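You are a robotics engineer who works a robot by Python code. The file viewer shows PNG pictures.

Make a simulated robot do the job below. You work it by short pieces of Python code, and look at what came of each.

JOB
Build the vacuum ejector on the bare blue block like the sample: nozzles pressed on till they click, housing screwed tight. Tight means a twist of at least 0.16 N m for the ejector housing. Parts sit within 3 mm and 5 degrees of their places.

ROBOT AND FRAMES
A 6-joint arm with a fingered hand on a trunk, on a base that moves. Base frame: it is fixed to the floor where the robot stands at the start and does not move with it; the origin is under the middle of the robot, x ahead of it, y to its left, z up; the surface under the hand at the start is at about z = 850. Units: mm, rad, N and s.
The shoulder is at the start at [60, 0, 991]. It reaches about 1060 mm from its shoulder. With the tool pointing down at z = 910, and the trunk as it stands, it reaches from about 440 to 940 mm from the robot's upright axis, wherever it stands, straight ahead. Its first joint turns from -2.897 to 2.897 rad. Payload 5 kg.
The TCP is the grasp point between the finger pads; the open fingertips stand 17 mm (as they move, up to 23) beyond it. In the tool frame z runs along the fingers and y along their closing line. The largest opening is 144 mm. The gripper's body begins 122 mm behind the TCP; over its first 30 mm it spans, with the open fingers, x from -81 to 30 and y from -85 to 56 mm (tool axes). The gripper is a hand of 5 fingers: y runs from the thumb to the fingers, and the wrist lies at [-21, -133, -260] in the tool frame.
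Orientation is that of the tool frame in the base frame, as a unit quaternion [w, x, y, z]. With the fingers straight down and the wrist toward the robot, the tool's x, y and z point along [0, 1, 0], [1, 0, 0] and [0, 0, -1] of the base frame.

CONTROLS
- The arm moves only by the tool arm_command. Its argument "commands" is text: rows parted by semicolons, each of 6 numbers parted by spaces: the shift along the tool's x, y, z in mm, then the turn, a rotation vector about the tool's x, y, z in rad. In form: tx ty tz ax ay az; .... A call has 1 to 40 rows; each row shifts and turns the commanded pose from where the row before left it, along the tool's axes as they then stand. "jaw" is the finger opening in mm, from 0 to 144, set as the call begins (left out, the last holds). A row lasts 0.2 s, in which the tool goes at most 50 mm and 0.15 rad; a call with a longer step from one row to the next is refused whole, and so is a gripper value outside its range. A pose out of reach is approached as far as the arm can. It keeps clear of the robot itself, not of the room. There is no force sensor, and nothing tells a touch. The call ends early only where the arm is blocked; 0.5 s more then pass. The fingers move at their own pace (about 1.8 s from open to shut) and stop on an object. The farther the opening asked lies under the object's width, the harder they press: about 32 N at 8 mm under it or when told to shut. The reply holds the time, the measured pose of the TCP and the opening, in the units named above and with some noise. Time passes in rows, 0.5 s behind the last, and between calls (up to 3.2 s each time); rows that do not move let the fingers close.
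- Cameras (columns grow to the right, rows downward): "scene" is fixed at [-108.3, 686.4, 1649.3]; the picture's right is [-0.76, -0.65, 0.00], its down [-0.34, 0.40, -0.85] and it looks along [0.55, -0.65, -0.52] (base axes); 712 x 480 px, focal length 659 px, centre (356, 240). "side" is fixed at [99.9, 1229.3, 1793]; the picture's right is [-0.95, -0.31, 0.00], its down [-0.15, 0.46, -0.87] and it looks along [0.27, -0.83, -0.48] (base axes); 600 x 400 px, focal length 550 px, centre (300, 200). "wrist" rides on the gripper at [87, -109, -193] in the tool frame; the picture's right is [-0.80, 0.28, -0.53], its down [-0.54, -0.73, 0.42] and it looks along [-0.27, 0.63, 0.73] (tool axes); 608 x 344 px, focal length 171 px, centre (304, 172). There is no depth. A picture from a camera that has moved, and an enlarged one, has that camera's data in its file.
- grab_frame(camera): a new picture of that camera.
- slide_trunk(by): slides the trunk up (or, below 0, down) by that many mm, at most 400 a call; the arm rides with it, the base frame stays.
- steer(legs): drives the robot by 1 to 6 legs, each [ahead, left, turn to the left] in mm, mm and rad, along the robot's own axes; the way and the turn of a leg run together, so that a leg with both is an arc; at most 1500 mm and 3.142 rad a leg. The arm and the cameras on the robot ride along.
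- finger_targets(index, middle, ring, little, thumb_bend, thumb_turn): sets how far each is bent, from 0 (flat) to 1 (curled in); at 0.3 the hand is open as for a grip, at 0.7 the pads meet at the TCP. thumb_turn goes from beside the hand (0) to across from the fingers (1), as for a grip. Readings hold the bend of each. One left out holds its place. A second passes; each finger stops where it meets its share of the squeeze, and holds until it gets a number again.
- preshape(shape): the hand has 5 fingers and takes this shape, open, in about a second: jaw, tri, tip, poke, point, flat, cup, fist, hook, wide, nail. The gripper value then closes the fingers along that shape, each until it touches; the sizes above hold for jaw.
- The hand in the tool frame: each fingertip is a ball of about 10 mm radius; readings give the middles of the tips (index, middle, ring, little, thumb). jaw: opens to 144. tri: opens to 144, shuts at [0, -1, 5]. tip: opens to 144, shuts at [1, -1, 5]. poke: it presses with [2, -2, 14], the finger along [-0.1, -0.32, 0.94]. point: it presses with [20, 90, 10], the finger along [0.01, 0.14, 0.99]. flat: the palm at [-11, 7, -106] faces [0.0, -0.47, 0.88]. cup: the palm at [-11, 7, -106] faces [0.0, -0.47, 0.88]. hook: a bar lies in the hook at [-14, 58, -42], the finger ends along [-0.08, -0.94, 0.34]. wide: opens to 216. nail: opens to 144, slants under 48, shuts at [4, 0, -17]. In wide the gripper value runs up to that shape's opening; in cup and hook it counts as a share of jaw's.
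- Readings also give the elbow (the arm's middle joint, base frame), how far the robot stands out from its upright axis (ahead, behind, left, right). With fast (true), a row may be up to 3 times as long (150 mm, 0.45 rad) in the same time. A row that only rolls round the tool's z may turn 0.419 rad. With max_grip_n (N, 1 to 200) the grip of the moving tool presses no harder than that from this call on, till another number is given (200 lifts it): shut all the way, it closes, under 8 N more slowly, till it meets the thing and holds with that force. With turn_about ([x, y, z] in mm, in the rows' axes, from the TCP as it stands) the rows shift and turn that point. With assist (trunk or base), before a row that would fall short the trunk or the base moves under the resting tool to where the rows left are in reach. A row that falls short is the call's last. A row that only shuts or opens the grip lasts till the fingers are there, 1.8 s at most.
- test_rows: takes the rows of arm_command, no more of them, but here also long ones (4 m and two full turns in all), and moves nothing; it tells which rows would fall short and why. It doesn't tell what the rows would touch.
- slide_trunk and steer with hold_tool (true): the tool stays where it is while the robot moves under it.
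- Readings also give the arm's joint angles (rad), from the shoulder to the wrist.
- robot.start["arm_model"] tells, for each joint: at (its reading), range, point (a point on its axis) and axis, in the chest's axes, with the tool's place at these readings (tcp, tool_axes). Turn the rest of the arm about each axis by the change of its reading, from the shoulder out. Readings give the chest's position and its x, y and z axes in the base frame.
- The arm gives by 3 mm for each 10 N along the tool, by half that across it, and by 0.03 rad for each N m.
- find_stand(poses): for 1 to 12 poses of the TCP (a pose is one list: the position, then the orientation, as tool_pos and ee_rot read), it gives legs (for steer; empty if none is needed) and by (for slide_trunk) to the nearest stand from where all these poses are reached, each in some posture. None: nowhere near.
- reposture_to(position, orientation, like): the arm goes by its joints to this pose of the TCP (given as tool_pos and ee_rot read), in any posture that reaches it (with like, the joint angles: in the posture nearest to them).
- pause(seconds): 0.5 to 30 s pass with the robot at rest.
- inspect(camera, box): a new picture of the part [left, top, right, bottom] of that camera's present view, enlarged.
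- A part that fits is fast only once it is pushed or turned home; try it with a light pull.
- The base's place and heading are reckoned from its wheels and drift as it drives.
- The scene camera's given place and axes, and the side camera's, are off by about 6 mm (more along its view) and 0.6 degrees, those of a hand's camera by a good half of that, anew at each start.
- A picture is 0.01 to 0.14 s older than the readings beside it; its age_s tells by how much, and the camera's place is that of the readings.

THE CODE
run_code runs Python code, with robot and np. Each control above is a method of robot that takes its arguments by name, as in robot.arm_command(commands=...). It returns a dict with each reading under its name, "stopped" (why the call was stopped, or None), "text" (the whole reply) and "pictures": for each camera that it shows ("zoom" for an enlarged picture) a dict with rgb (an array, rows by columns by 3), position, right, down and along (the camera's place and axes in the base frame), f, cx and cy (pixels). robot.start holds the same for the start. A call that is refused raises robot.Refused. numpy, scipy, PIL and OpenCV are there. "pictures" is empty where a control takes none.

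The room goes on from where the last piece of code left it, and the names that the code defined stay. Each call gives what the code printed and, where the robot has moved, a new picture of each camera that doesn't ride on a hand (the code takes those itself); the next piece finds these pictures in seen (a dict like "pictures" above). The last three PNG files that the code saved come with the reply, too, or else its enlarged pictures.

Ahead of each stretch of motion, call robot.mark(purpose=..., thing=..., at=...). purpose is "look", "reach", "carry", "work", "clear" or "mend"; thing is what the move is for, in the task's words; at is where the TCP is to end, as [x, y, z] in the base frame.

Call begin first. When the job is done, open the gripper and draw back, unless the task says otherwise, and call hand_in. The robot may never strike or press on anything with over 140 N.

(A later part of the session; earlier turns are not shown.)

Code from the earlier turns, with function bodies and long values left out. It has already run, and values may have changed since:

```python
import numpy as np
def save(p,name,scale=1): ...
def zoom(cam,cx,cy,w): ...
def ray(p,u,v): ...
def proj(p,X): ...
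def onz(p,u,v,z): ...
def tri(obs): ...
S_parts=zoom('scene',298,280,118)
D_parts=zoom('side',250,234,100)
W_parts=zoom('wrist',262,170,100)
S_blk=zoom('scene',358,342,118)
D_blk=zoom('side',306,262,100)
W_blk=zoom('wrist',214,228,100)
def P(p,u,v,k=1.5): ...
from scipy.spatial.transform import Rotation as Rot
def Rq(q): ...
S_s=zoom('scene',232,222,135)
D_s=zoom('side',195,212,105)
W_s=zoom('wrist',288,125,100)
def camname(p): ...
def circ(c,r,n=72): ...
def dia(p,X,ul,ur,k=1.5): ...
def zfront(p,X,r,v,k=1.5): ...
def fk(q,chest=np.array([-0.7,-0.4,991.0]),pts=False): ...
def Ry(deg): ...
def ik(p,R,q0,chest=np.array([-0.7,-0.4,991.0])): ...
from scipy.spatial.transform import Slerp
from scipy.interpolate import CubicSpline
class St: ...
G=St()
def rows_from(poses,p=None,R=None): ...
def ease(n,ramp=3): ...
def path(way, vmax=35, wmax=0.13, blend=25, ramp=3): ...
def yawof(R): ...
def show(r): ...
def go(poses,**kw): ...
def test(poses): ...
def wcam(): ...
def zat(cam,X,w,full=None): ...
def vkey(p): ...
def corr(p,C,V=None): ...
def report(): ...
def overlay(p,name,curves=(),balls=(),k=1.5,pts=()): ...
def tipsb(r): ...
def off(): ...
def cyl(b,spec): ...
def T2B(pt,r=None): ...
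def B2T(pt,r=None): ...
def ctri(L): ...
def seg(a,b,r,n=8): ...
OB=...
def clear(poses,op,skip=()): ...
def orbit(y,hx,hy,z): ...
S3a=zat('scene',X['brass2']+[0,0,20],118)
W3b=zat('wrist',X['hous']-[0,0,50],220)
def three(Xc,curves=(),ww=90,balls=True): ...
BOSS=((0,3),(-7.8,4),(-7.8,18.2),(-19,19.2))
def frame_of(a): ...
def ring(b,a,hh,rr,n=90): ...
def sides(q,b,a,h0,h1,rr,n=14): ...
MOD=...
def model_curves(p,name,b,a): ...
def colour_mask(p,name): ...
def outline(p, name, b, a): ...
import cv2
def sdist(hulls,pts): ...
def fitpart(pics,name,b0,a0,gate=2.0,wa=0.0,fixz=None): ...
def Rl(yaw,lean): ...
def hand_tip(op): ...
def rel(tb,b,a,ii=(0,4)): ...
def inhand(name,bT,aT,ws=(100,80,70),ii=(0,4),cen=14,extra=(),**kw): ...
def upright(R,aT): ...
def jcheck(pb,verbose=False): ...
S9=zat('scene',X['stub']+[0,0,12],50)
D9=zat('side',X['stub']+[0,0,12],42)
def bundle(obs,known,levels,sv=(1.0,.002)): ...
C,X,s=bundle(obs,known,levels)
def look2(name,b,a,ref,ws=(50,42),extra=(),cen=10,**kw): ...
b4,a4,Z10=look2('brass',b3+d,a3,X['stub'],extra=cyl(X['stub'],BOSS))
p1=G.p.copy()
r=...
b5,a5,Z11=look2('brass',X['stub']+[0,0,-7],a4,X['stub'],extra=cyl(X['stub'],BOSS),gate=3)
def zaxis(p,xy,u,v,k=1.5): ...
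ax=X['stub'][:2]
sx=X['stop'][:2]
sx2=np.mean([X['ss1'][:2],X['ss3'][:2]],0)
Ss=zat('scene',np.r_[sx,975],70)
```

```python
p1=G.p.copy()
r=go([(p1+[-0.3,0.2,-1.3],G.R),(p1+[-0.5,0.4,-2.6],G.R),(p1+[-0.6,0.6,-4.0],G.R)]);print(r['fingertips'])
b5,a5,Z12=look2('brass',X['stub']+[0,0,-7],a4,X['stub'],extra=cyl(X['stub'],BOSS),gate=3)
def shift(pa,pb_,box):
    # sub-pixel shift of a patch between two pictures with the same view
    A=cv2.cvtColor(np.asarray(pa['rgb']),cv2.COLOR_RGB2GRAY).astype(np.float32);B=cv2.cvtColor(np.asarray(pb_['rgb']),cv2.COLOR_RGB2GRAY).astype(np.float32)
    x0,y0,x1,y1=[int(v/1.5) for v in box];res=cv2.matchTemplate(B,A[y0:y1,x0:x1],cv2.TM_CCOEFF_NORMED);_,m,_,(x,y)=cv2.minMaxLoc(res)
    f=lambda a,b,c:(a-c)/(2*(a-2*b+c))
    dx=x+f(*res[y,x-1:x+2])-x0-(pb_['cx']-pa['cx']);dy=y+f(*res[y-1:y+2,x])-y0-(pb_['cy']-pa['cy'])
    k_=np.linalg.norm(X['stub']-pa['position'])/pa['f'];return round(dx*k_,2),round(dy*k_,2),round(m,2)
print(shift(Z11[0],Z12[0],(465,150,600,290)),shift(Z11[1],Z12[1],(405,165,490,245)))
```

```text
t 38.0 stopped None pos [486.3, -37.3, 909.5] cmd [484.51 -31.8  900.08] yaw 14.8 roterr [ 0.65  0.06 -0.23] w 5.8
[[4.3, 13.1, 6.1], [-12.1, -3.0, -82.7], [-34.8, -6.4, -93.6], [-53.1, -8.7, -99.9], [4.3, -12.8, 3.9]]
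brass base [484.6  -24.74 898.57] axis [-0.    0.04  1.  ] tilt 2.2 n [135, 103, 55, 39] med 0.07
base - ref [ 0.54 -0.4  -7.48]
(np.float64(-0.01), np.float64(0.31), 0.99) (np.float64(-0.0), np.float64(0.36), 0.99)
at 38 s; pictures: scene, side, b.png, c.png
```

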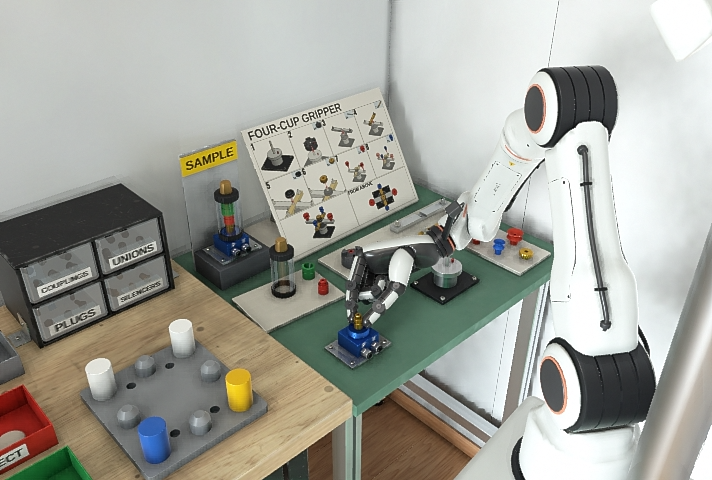

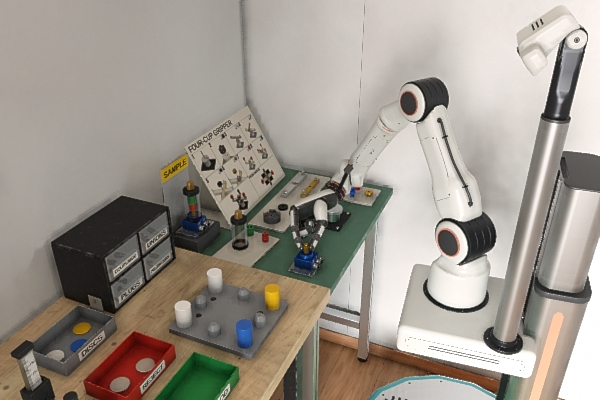

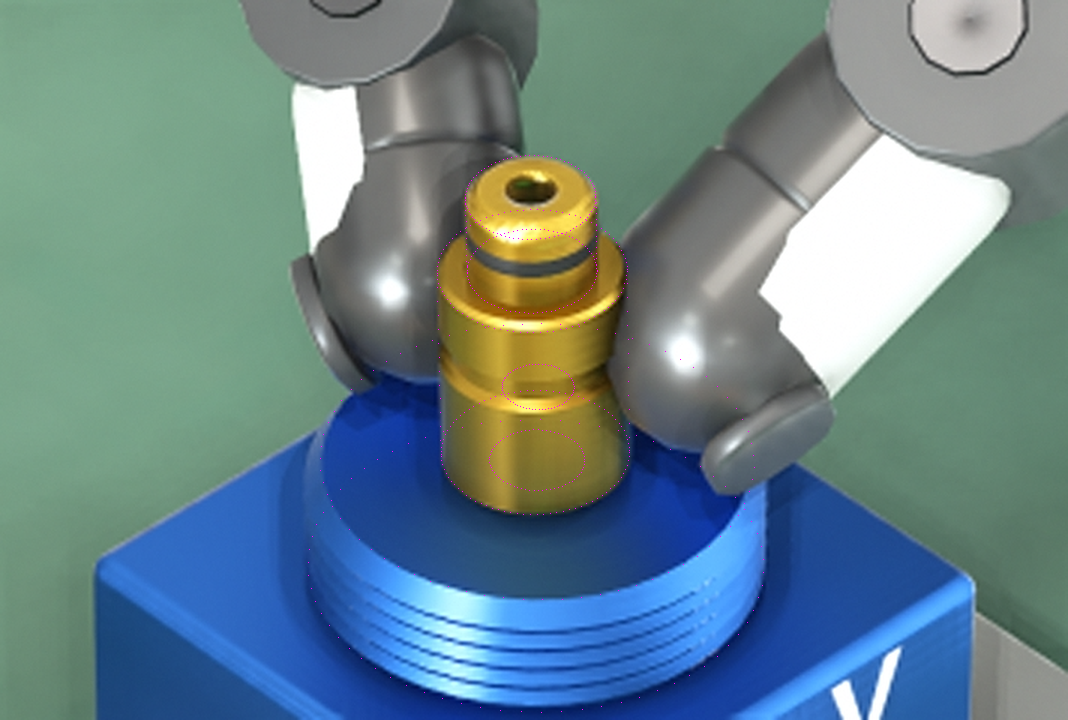

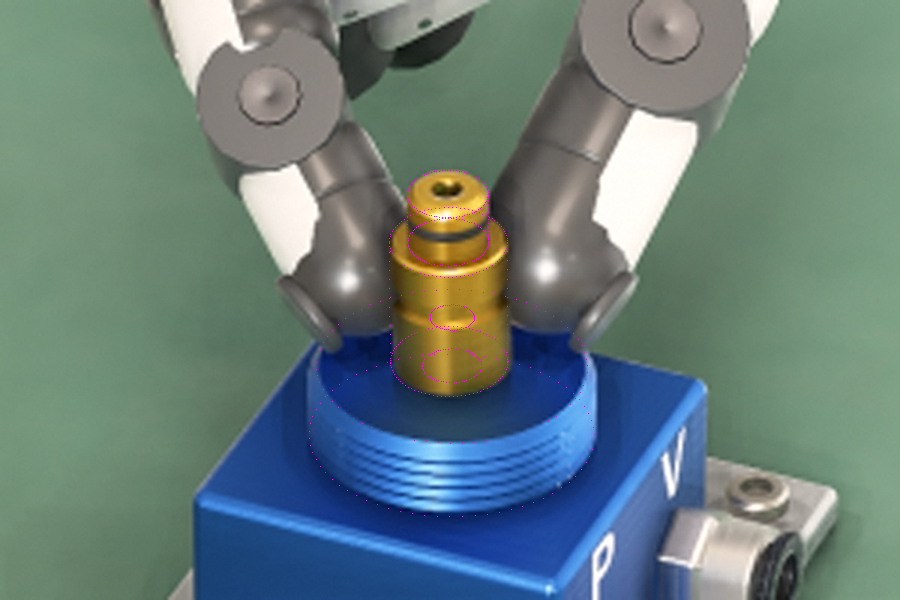

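```python
robot.mark(purpose='work',thing='brass nozzle',at=[485.9,-31.2,916.4])
pn=np.array([486.3,-34.0,909.0]);ph=np.array([485.9,-31.2,916.2])
r=go([((G.p+pn)/2,G.R),(pn,G.R),(pn,G.R),((pn+ph)/2+[0,-1,0],G.R),(ph,G.R)],jaw=22);print(r['fingertips'])
b5,a5,Z13=look2('brass',X['stub']+[0,0,-7],a4,X['stub'],extra=cyl(X['stub'],BOSS),gate=3)
print(shift(Z12[0],Z13[0],(465,150,600,290)),shift(Z12[1],Z13[1],(405,165,490,245)))
W13=zoom('wrist',300,215,110);tb=tipsb(r);overlay(W13,'a.png',model_curves(W13,'brass',b5,a5),[(tb[i],10) for i in (0,4)],k=2,pts=[X['scr2'],X['scr3'],b5+a5*28])
rel(tb+[-1,2,0],b5,np.array([0,0,1.]))
```

```text
t 39.5 stopped None pos [484.9, -32.4, 917.4] cmd [485.9 -31.2 916.2] yaw 15.0 roterr [ 0.02  0.15 -0.03] w 21.8
[[0.5, 22.0, 5.9], [-11.9, -4.6, -72.6], [-35.6, -9.1, -83.1], [-52.5, -11.2, -90.5], [0.3, -22.4, 3.6]]
brass base [484.93 -24.98 898.42] axis [-0.04  0.07  1.  ] tilt 4.5 n [124, 97, 52, 39] med 0.08
base - ref [ 0.87 -0.64 -7.63]
(np.float64(0.06), np.float64(0.7), 0.92) (np.float64(0.4), np.float64(0.57), 0.96)
tip 0 height 15.6 radial [18.82  5.25  0.  ] 19.5
tip 4 height 17.7 radial [-23.52  -8.17   0.  ] 24.9
at 39 s; pictures: scene, side, b.png, c.png, a.png
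```

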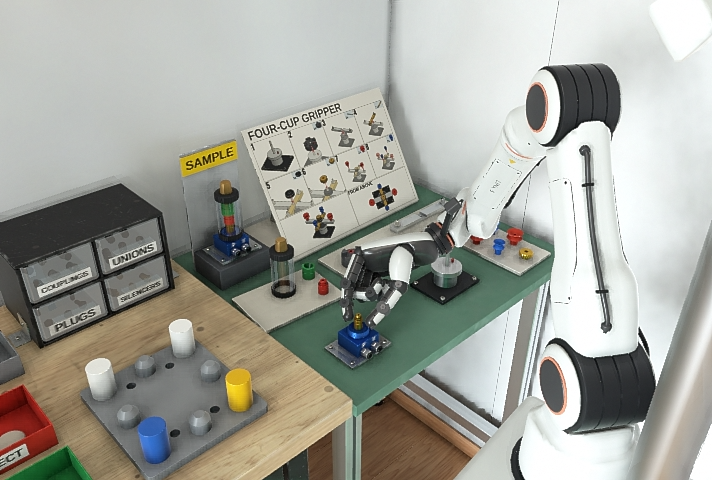

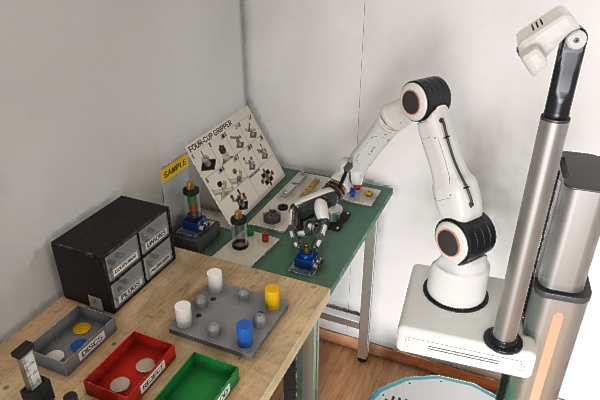

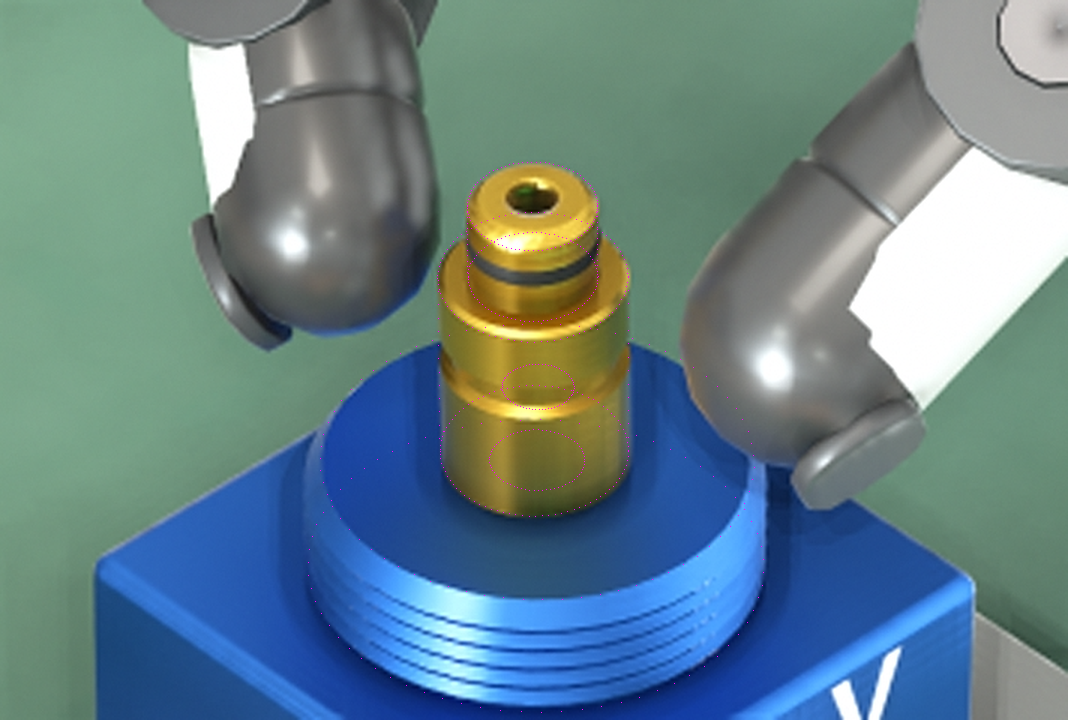

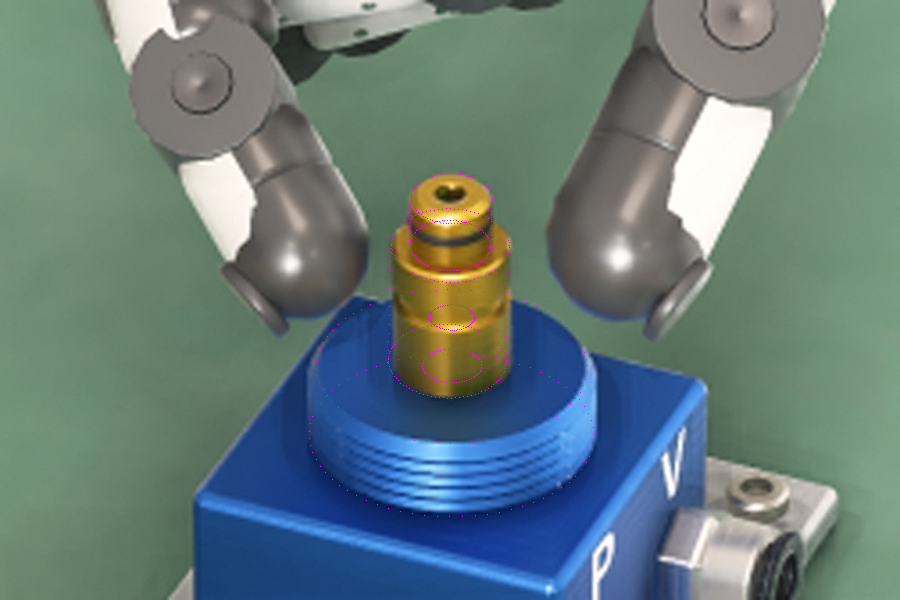

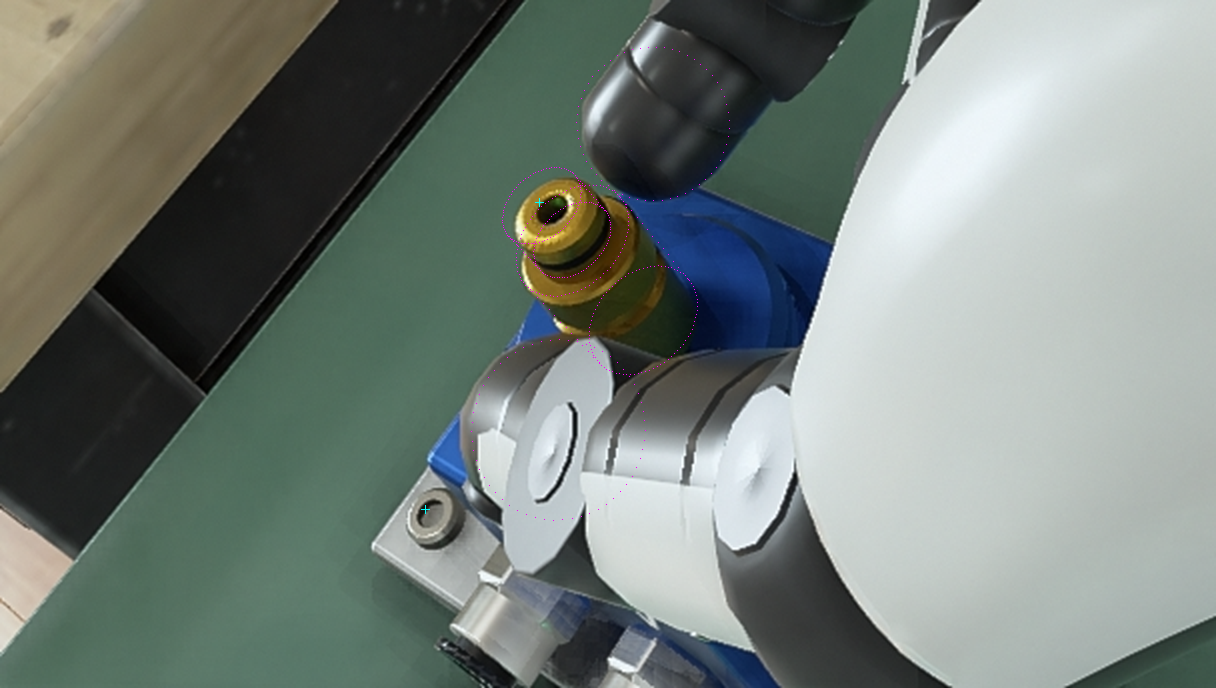

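```python
pg=G.p+[0.7,0.3,-1.2]
r=go([(pg,G.R)]*4+[(pg+[-0.3,0.4,-2],G.R),(pg+[-0.5,0.9,-4],G.R),(pg+[-0.6,1.4,-6],G.R),(pg+[-0.7,1.8,-8],G.R),(pg+[-0.7,1.8,-8],G.R)],jaw=0,max_grip_n=22);print(r['fingertips'])
b5,a5,Z14=look2('brass',X['stub']+[0,0,-7],a4,X['stub'],extra=cyl(X['stub'],BOSS),gate=3)
print(shift(Z13[0],Z14[0],(465,160,600,300)),shift(Z13[1],Z14[1],(405,170,490,250)))
```

```text
t 41.5 stopped None pos [486.5, -33.2, 912.6] cmd [485.9 -29.1 907. ] yaw 14.8 roterr [ 0.49 -0.15 -0.23] w 10.0
[[1.0, 15.2, 5.7], [-13.0, -4.2, -83.1], [-36.6, -7.1, -91.6], [-52.2, -7.1, -99.4], [2.1, -15.1, 3.5]]
brass base [485.13 -25.22 898.13] axis [-0.04  0.07  1.  ] tilt 4.5 n [106, 86, 46, 36] med 0.09
base - ref [ 1.08 -0.88 -7.93]
(np.float64(0.2), np.float64(0.03), 0.96) (np.float64(0.12), np.float64(0.01), 0.98)
at 42 s; pictures: scene, side, b.png, c.png
```

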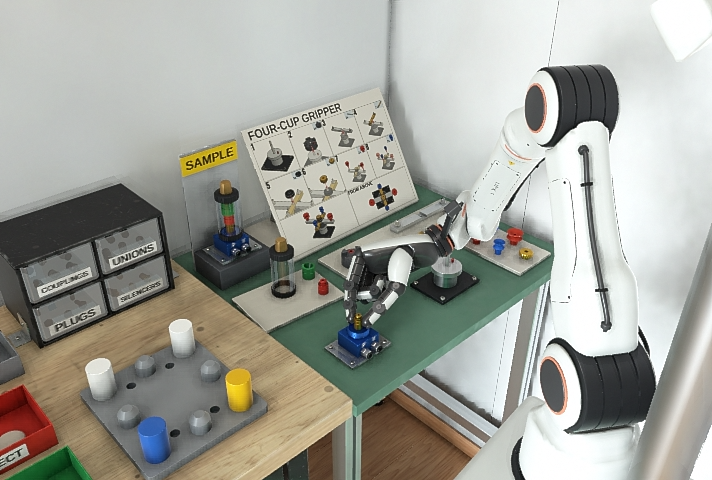

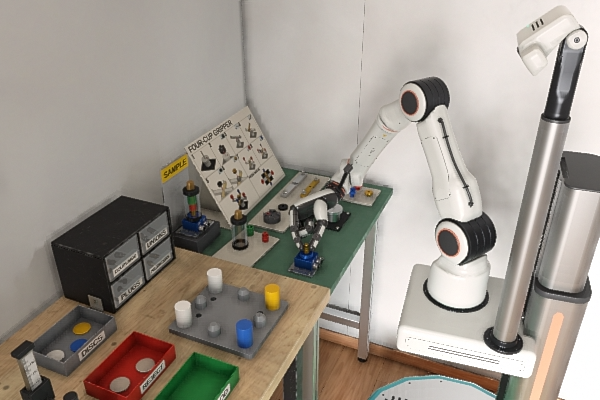

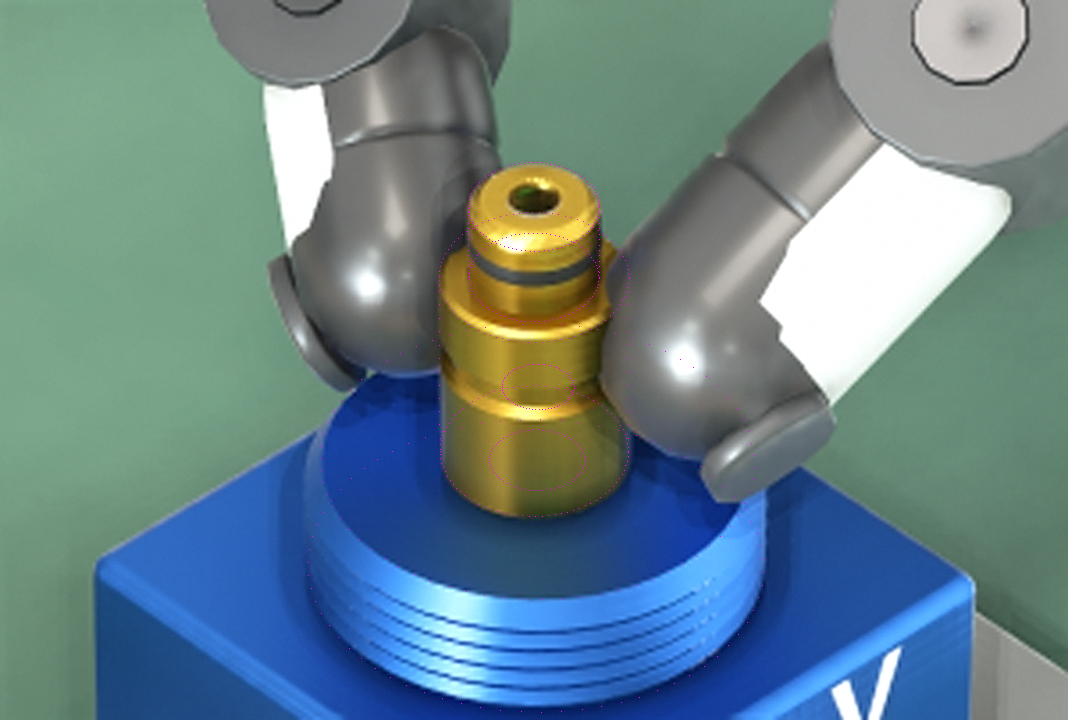

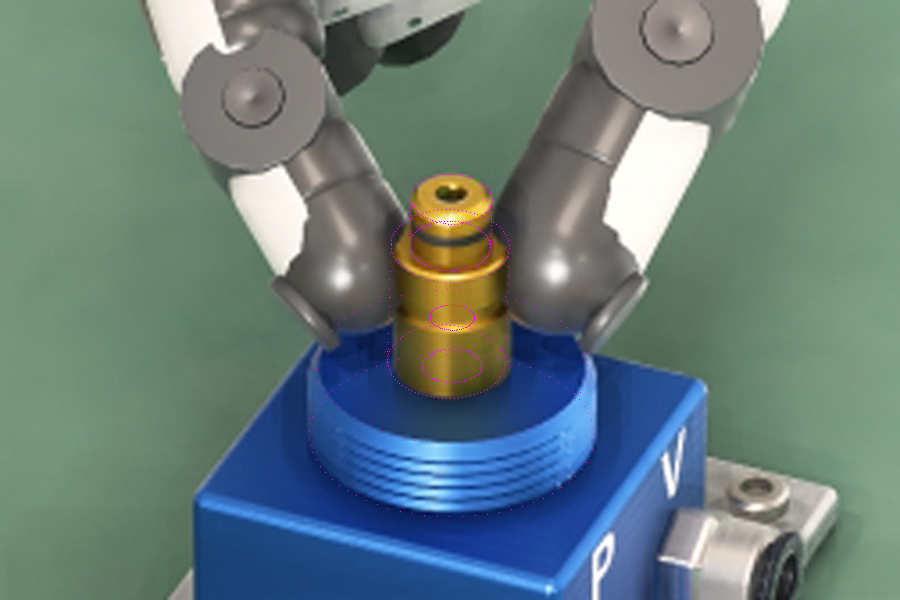

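```python
r=go([(pg+[-0.5,0.9,-4],G.R),(pg,G.R),(pg+[0,-0.3,1.7],G.R),(pg+[0,-0.6,3.2],G.R),(pg+[0,-0.6,3.2],G.R)]);print(r['fingertips'])
b5,a5,Z15=look2('brass',X['stub']+[0,0,-7],a4,X['stub'],extra=cyl(X['stub'],BOSS),gate=3)
print(shift(Z14[0],Z15[0],(465,160,600,300)),shift(Z14[1],Z15[1],(405,170,490,250)))
```

```text
t 42.6 stopped None pos [485.5, -33.3, 916.0] cmd [486.6 -31.5 918.2] yaw 15.0 roterr [-0.01  0.11  0.03] w 9.2
[[1.0, 15.2, 5.7], [-12.1, -3.0, -83.7], [-35.4, -6.8, -92.7], [-52.4, -7.2, -99.8], [-1.3, -16.0, 4.2]]
brass base [483.1  -24.08 899.2 ] axis [-0.02  0.07  1.  ] tilt 3.9 n [96, 68, 41, 30] med 0.06
base - ref [-0.95  0.26 -6.86]
(np.float64(0.59), np.float64(0.49), 0.98) (np.float64(0.98), np.float64(0.2), 0.97)
at 43 s; pictures: scene, side, b.png, c.png
```

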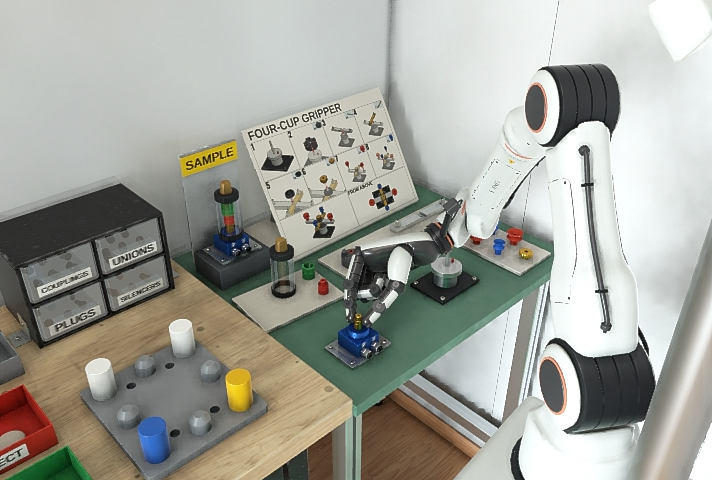

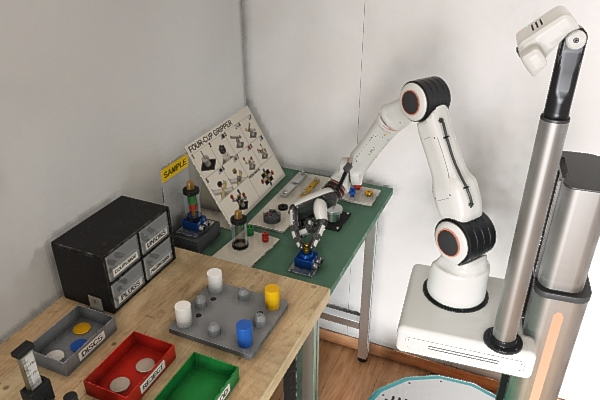

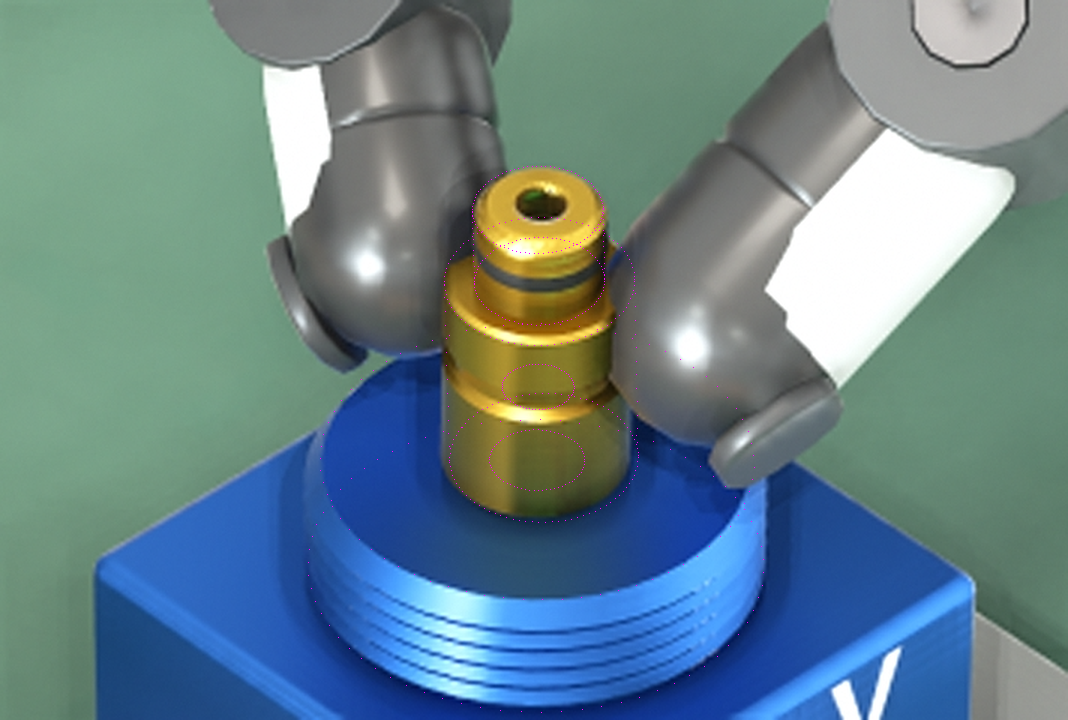

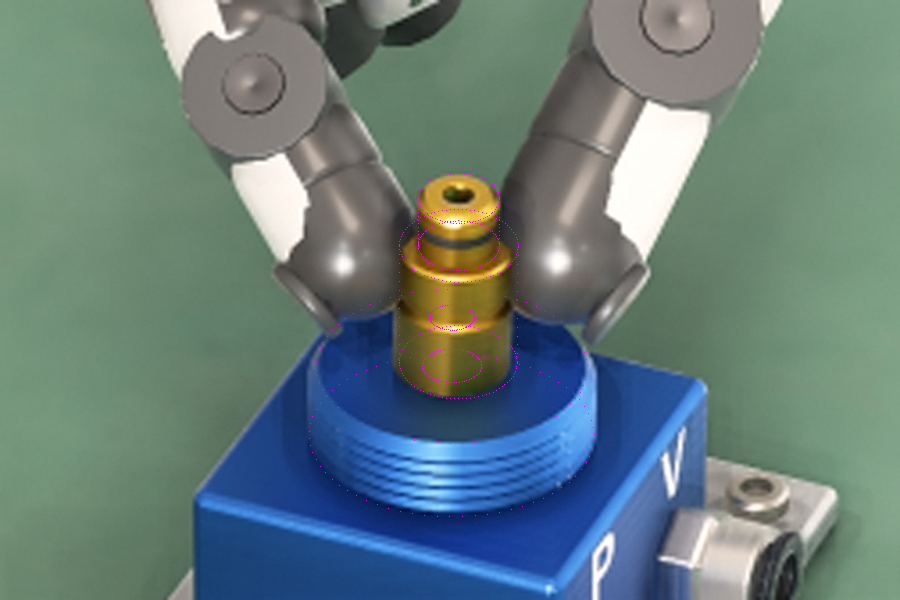

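```python
X['green'],e=ctri([P(S_parts,629,231),P(W_parts,657,324),P(W3b,307,159)]);print(X['green'],e)
MOD['red']=[(0,21.8,10.9),(21.8,29.7,7.4)];MOD['green']=[(0,27.8,13.9)]
bR,aR=fitpart([S_parts,D_parts,W_parts],'red',X['red']-[0,0,29.7],[0,0,1],wa=5)
bG,aG=fitpart([S_parts,W_parts,S3a],'green',X['green']-[0,0,27.8],[0,0,1],wa=5)
OB.update({'housing':[(X['hous'],25.3,860,872),(X['hous'],23.2,872,948),(X['hous'],25.3,947,960),(X['hous'],12,960,984)],'red':[(X['red'],11,860,890)],'green':[(X['green'],14,860,889)],'brass':[(X['stub'],8,898,927)]})
OB.pop('tray')
for nm,bb,op,hg in (('red',bR,38,14.5),('green',bG,44,18)):
    print(nm)
    for y in range(-120,111,15):
        R=Ry(y);p=bb+[0,0,hg+5.5]
        c_=clear([(p+[0,0,dz],R) for dz in (0,20,40,70,100)],op,skip=[nm]);print(y,{k_:v for k_,v in c_.items() if v<30})
```

```text
[ 701.75 -118.74  886.77] [1.04, 1.7, 2.13]
red base [641.38 -99.35 859.07] axis [-0.05  0.04  1.  ] tilt 3.5 n [66, 39, 33] med 0.10
green base [ 700.64 -116.82  860.24] axis [-0.   -0.1   0.99] tilt 5.7 n [67, 30, 63] med 0.07
red
-120 {'housing': -7.1}
-105 {'housing': 0.6}
-90 {'housing': 10.4}
-75 {'housing': 20.8, 'green': 24.0}
-60 {'green': 12.4}
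-45 {'green': 1.9}
-30 {'housing': 24.9, 'green': -5.4}
-15 {'housing': 12.6, 'green': -4.9}
0 {'housing': 1.9, 'green': 3.1}
15 {'housing': -5.9, 'green': 14.0}
30 {'housing': -9.7, 'green': 25.4}
45 {'housing': -4.3}
60 {'housing': 3.9}
75 {'housing': -0.2}
90 {'housing': -13.7}
105 {'housing': -14.0, 'green': 26.9}
green
-120 {'housing': -7.6, 'sample': 11.4, 'hub': 27.7}
-105 {'housing': -17.4, 'sample': 16.2, 'hub': 28.4}
-90 {'housing': -22.0}
-75 {'housing': -20.5}
-60 {'housing': -12.2, 'red': 21.1}
-45 {'housing': -1.9, 'red': 11.4}
-30 {'housing': 9.2, 'red': 4.4}
-15 {'housing': 20.2, 'red': 2.4}
0 {'red': 5.7}
15 {'housing': 20.4, 'red': 13.5}
30 {'housing': 8.3, 'red': 23.6}
45 {'housing': -4.6}
60 {'housing': -12.0}
75 {'housing': -12.0}
90 {'housing': -12.0}
105 {'housing': -7.0, 'red': 28.5}
at 43 s; pictures: none, as the robot has not moved
```

```python
bR,aR=fitpart([S_parts,D_parts,W_parts],'red',X['red']-[0,0,29.7],[0,0,1],wa=200)
bG,aG=fitpart([S_parts,W_parts,S3a],'green',X['green']-[0,0,27.8],[0,0,1],wa=200)
def swing(p0,R0,ctrl,R1,wgt,q0=None,n=12,knots=None):
    chz=np.array([-0.7,-0.4,G.last['chest position'][2]])
    q=np.array(G.last['joint angles']) if q0 is None else q0
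    qa,_=ik(p0,R0,q,chz);sl=Slerp([0,1],Rot.from_matrix([R0,R1]));pts=np.array([p0]+list(ctrl),float)
    cs=CubicSpline(np.linspace(0,1,len(pts)) if knots is None else knots,pts);ss=np.linspace(0,1,n+1)[1:];qb=qa
    for s_ in np.linspace(0,1,40)[1:]: qb,_=ik(cs(s_),sl(s_).as_matrix(),qb,chz)
    out=[]
    for s_ in ss:
        Rj=fk(qa+(qb-qa)*s_,chz)[1] if s_<1 else R1
        out.append((cs(s_),Slerp([0,1],Rot.from_matrix([sl(s_).as_matrix(),Rj]))(wgt).as_matrix()))
    return out
YR=-70;R=Ry(YR)
gR=np.r_[bR[:2],859.8+14.5]-R@np.array([0,-1,5.5]);print(gR)
p_up=pg+[0,-3,30]
cands=[]
for wgt in (0,0.3,0.6):
    way=[(p_up,G.R)]+swing(p_up,G.R,[[545,-62,975],[612,-92,968],gR+[0,0,48]],R,wgt)+[(gR+[0,0,32],R)]
    pb=[(pg,G.R)]*3+path(way,vmax=24,wmax=0.135,blend=14);c_=clear(pb[3:],40)
    print(wgt,len(pb),jcheck(pb),{k_:v for k_,v in c_.items() if v<50});cands.append(pb)
```

```text
red base [641.05 -99.47 858.78] axis [-0. -0.  1.] tilt 0.0 n [55, 35, 24] med 0.10
green base [ 701.4  -118.74  859.43] axis [ 0. -0.  1.] tilt 0.0 n [59, 21, 62] med 0.11
[ 641.39 -100.41  879.8 ]
0 21 (array([0.07, 0.09, 0.  , 0.06, 0.33, 0.15, 0.4 ]), np.float64(0.0), array([-0.04,  0.35,  0.  ,  1.83, -1.09,  1.08,  1.45])) {'housing': 29.8, 'red': 12.8, 'green': 28.4, 'brass': 10.8, 'block': 12.9, 'post': 49.5}
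0.3 21 (array([0.06, 0.06, 0.  , 0.03, 0.2 , 0.1 , 0.26]), np.float64(0.0), array([-0.04,  0.35,  0.  ,  1.83, -1.09,  1.08,  1.45])) {'housing': 29.8, 'red': 12.8, 'green': 28.4, 'brass': 10.8, 'block': 13.1, 'post': 49.7}
0.6 23 (array([0.05, 0.03, 0.  , 0.06, 0.14, 0.04, 0.24]), np.float64(0.0), array([-0.04,  0.35,  0.  ,  1.83, -1.09,  1.08,  1.45])) {'housing': 29.8, 'red': 12.8, 'green': 28.4, 'brass': 10.8, 'block': 13.1, 'post': 49.7}
at 43 s; pictures: none, as the robot has not moved
```

```python
robot.mark(purpose='reach',thing='red nozzle',at=(gR+[0,0,32]).tolist())
pb=[(G.p.copy(),G.R)]*2+cands[1][3:]
r=go(pb,jaw=40);print(r['fingertips'])
def standing(name,b,ws=(100,100,90)):
    c=b+[0,0,20];Z=[zat('wrist',c,ws[0]),zat('scene',c,ws[1]),zat('side',c,ws[2])]
    bw,_=fitpart([Z[0]],name,b,[0,0,1],wa=200,fixz=b[2],gate=3);tb=tipsb(G.last)
    for z,n in zip(Z[:2],'ab'): overlay(z,n+'.png',model_curves(z,name,bw,np.array([0,0,1.])),[(tb[i],10) for i in ((0,4) if G.last['shape']=='tip' else (0,1,4))])
    print('in tool',B2T(bw));return bw,Z
bw,Z16=standing('red',np.r_[bR[:2],859.8])
S16=zat('scene',X['stub']+[0,0,5],50);overlay(S16,'c.png',model_curves(S16,'brass',X['stub']-[0,0,8],np.array([0,0,1.])))
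D16=zat('side',X['stub']+[0,0,5],42)
```

```text
t 48.8 stopped None pos [640.8, -102.0, 912.3] cmd [ 641.39 -100.41  911.8 ] yaw -70.3 roterr [ 0.13 -0.09 -0.3 ] w 43.1
[[1.5, 31.3, 6.6], [-11.4, -4.4, -66.7], [-35.5, -9.9, -79.1], [-51.1, -11.5, -88.3], [-0.8, -30.6, 3.8]]
red base [640.29 -98.17 859.8 ] axis [0. 0. 1.] tilt 0.0 n [41] med 0.07
in tool [ 0.69 -3.69 52.51]
at 49 s; pictures: scene, side, a.png, b.png, c.png
```

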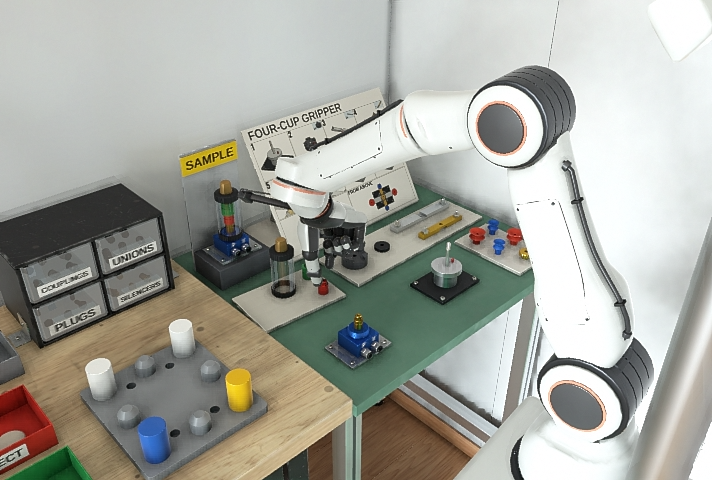

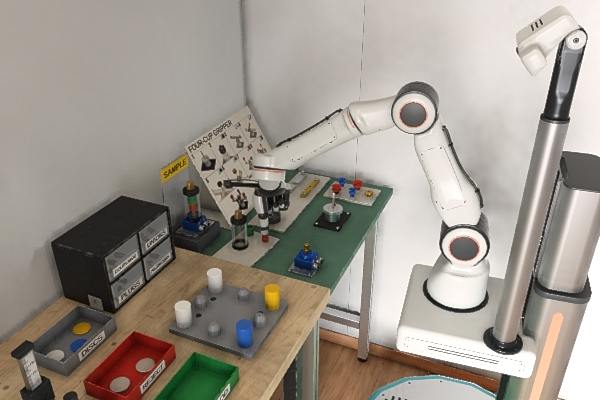

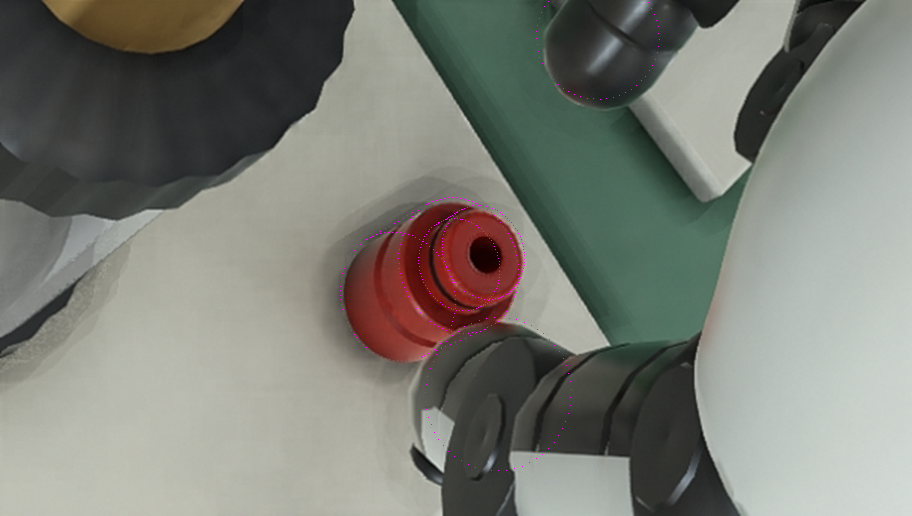

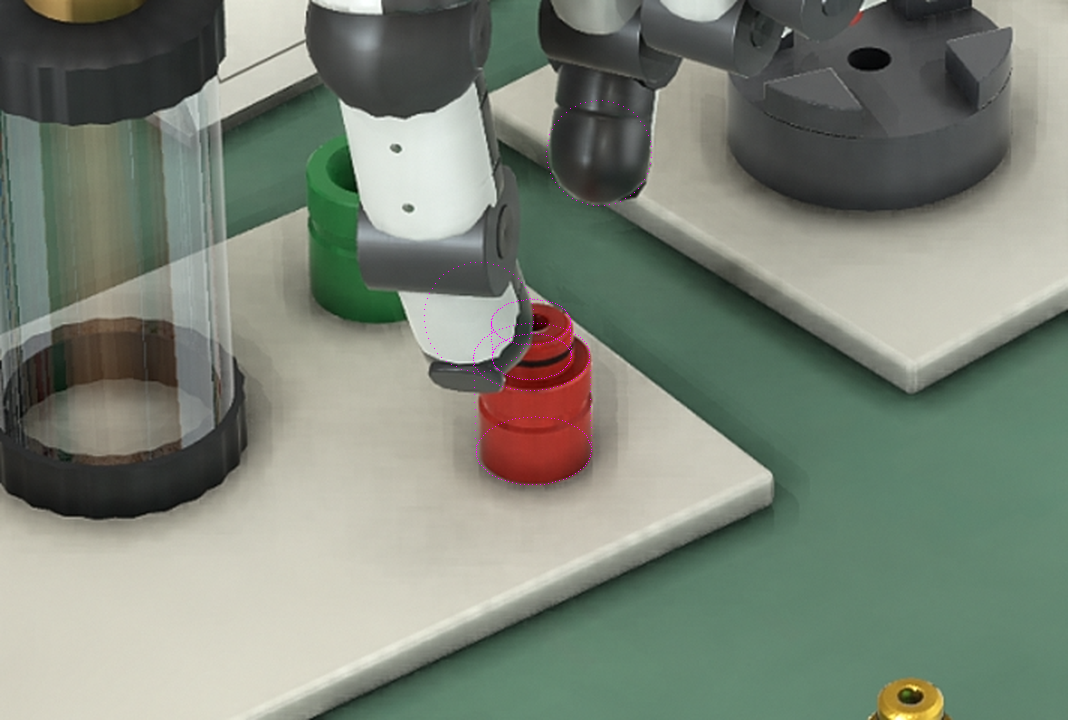

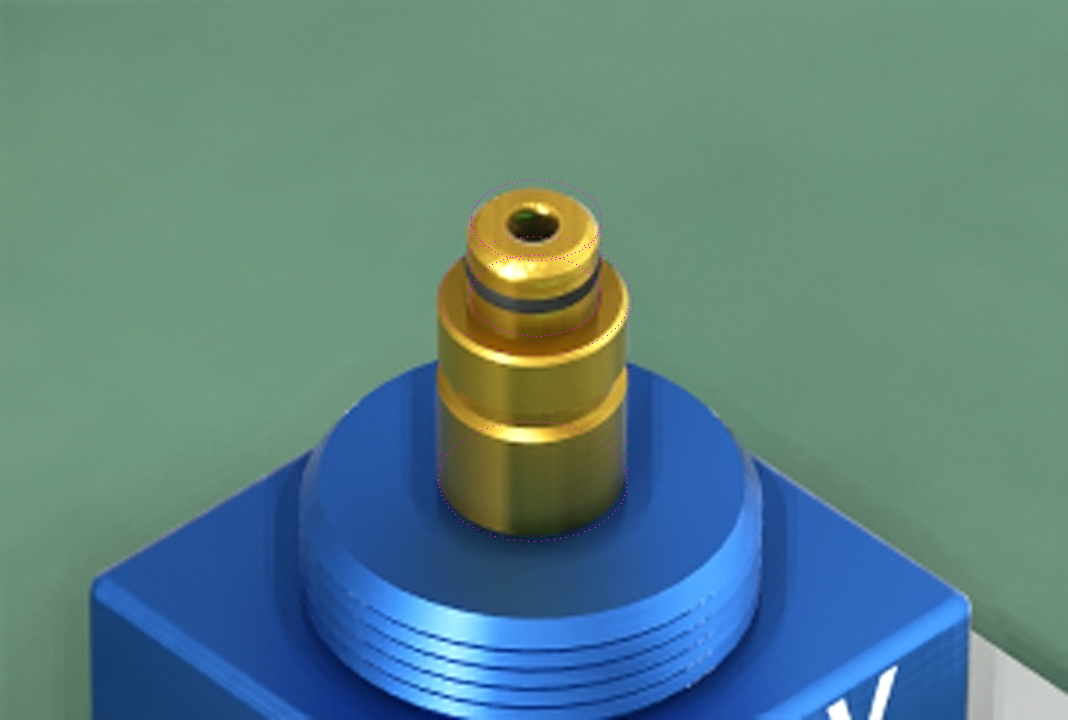

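```python
dT=B2T(bw)-np.array([0.6,-0.7,20.0])
tg=G.p+G.R@dT
robot.mark(purpose='reach',thing='red nozzle',at=tg.tolist())
r=go(path([(tg,G.R)],vmax=11,ramp=2));print(r['fingertips'])
bw,Z17=standing('red',np.r_[bR[:2],859.8])
```

```text
t 50.1 stopped None pos [640.1, -100.1, 879.2] cmd [640.45 -97.57 879.29] yaw -70.3 roterr [ 0.13 -0.09 -0.3 ] w 43.1
[[1.5, 31.3, 6.6], [-11.4, -4.4, -66.7], [-35.5, -9.9, -79.1], [-51.1, -11.5, -88.3], [-0.8, -30.6, 3.8]]
red base [641.09 -97.87 859.8 ] axis [0. 0. 1.] tilt 0.0 n [43] med 0.08
in tool [ 1.64 -1.73 19.41]
at 50 s; pictures: scene, side, a.png, b.png
```

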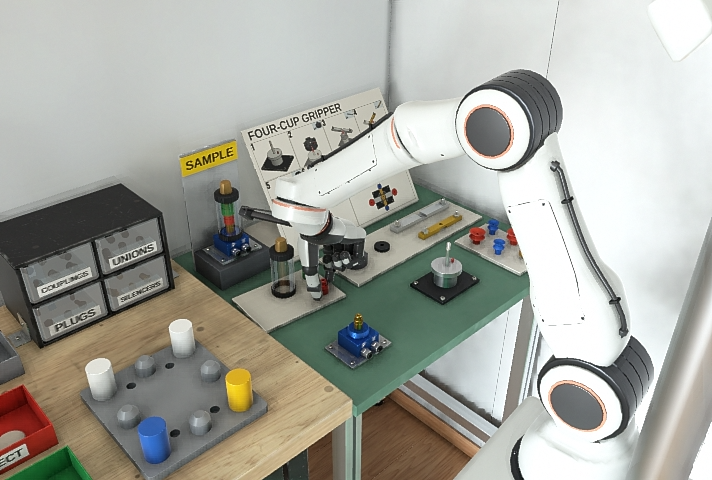

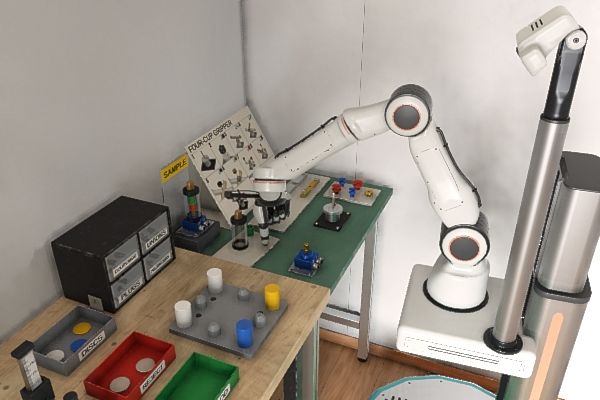

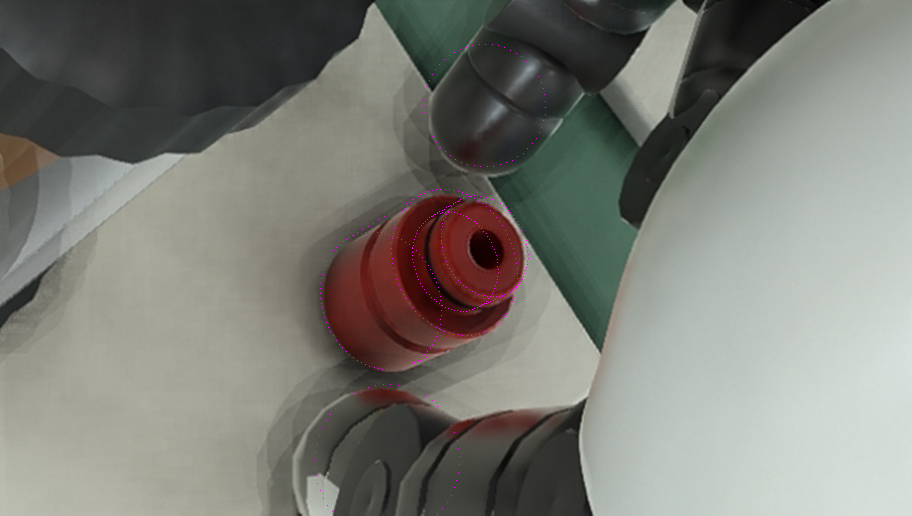

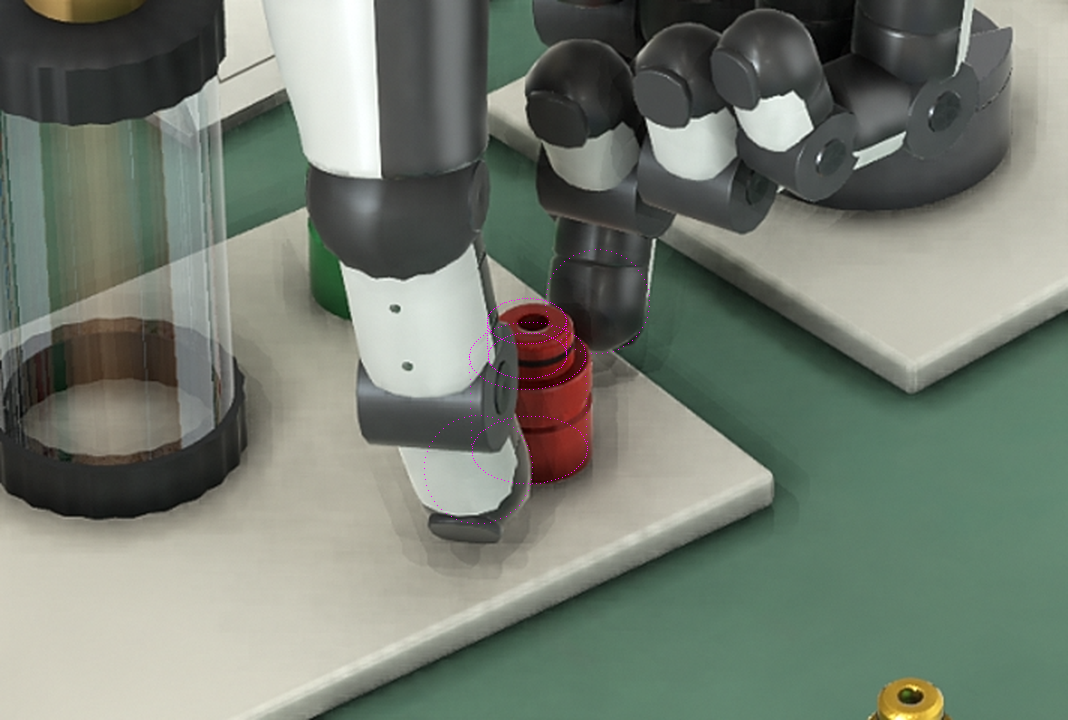

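```python
pp=G.p+G.R@np.array([0.5,-0.6,0])
r=go([(pp,G.R)]*6,jaw=0,max_grip_n=10);print(r['fingertips'])
b6,a6,bT,aT,Z18=inhand('red',B2T(np.r_[bR[:2],859.8]),np.array([0,0,-1.]),ws=(100,80,70),wa=1)
```

```text
t 52.6 stopped None pos [640.1, -100.2, 879.5] cmd [640.71 -96.84 879.29] yaw -70.3 roterr [ 0.13 -0.09 -0.3 ] w 16.4
[[0.7, 17.2, 4.8], [-12.1, -3.3, -82.0], [-36.0, -6.8, -91.5], [-51.8, -8.1, -100.4], [0.1, -20.1, 3.8]]
red base [640.73 -97.48 859.55] axis [-0.01 -0.01  1.  ] tilt 0.6 n [43, 62, 0] med 0.10
tip 0 height 15.2 radial [  5.98 -18.57  -0.05] 19.5
tip 4 height 16.2 radial [-7.15 16.34  0.03] 17.8
in tool [ 1.46 -2.31 19.96] [-0.01  0.   -1.  ]
at 53 s; pictures: scene, side, a.png, b.png, c.png
```

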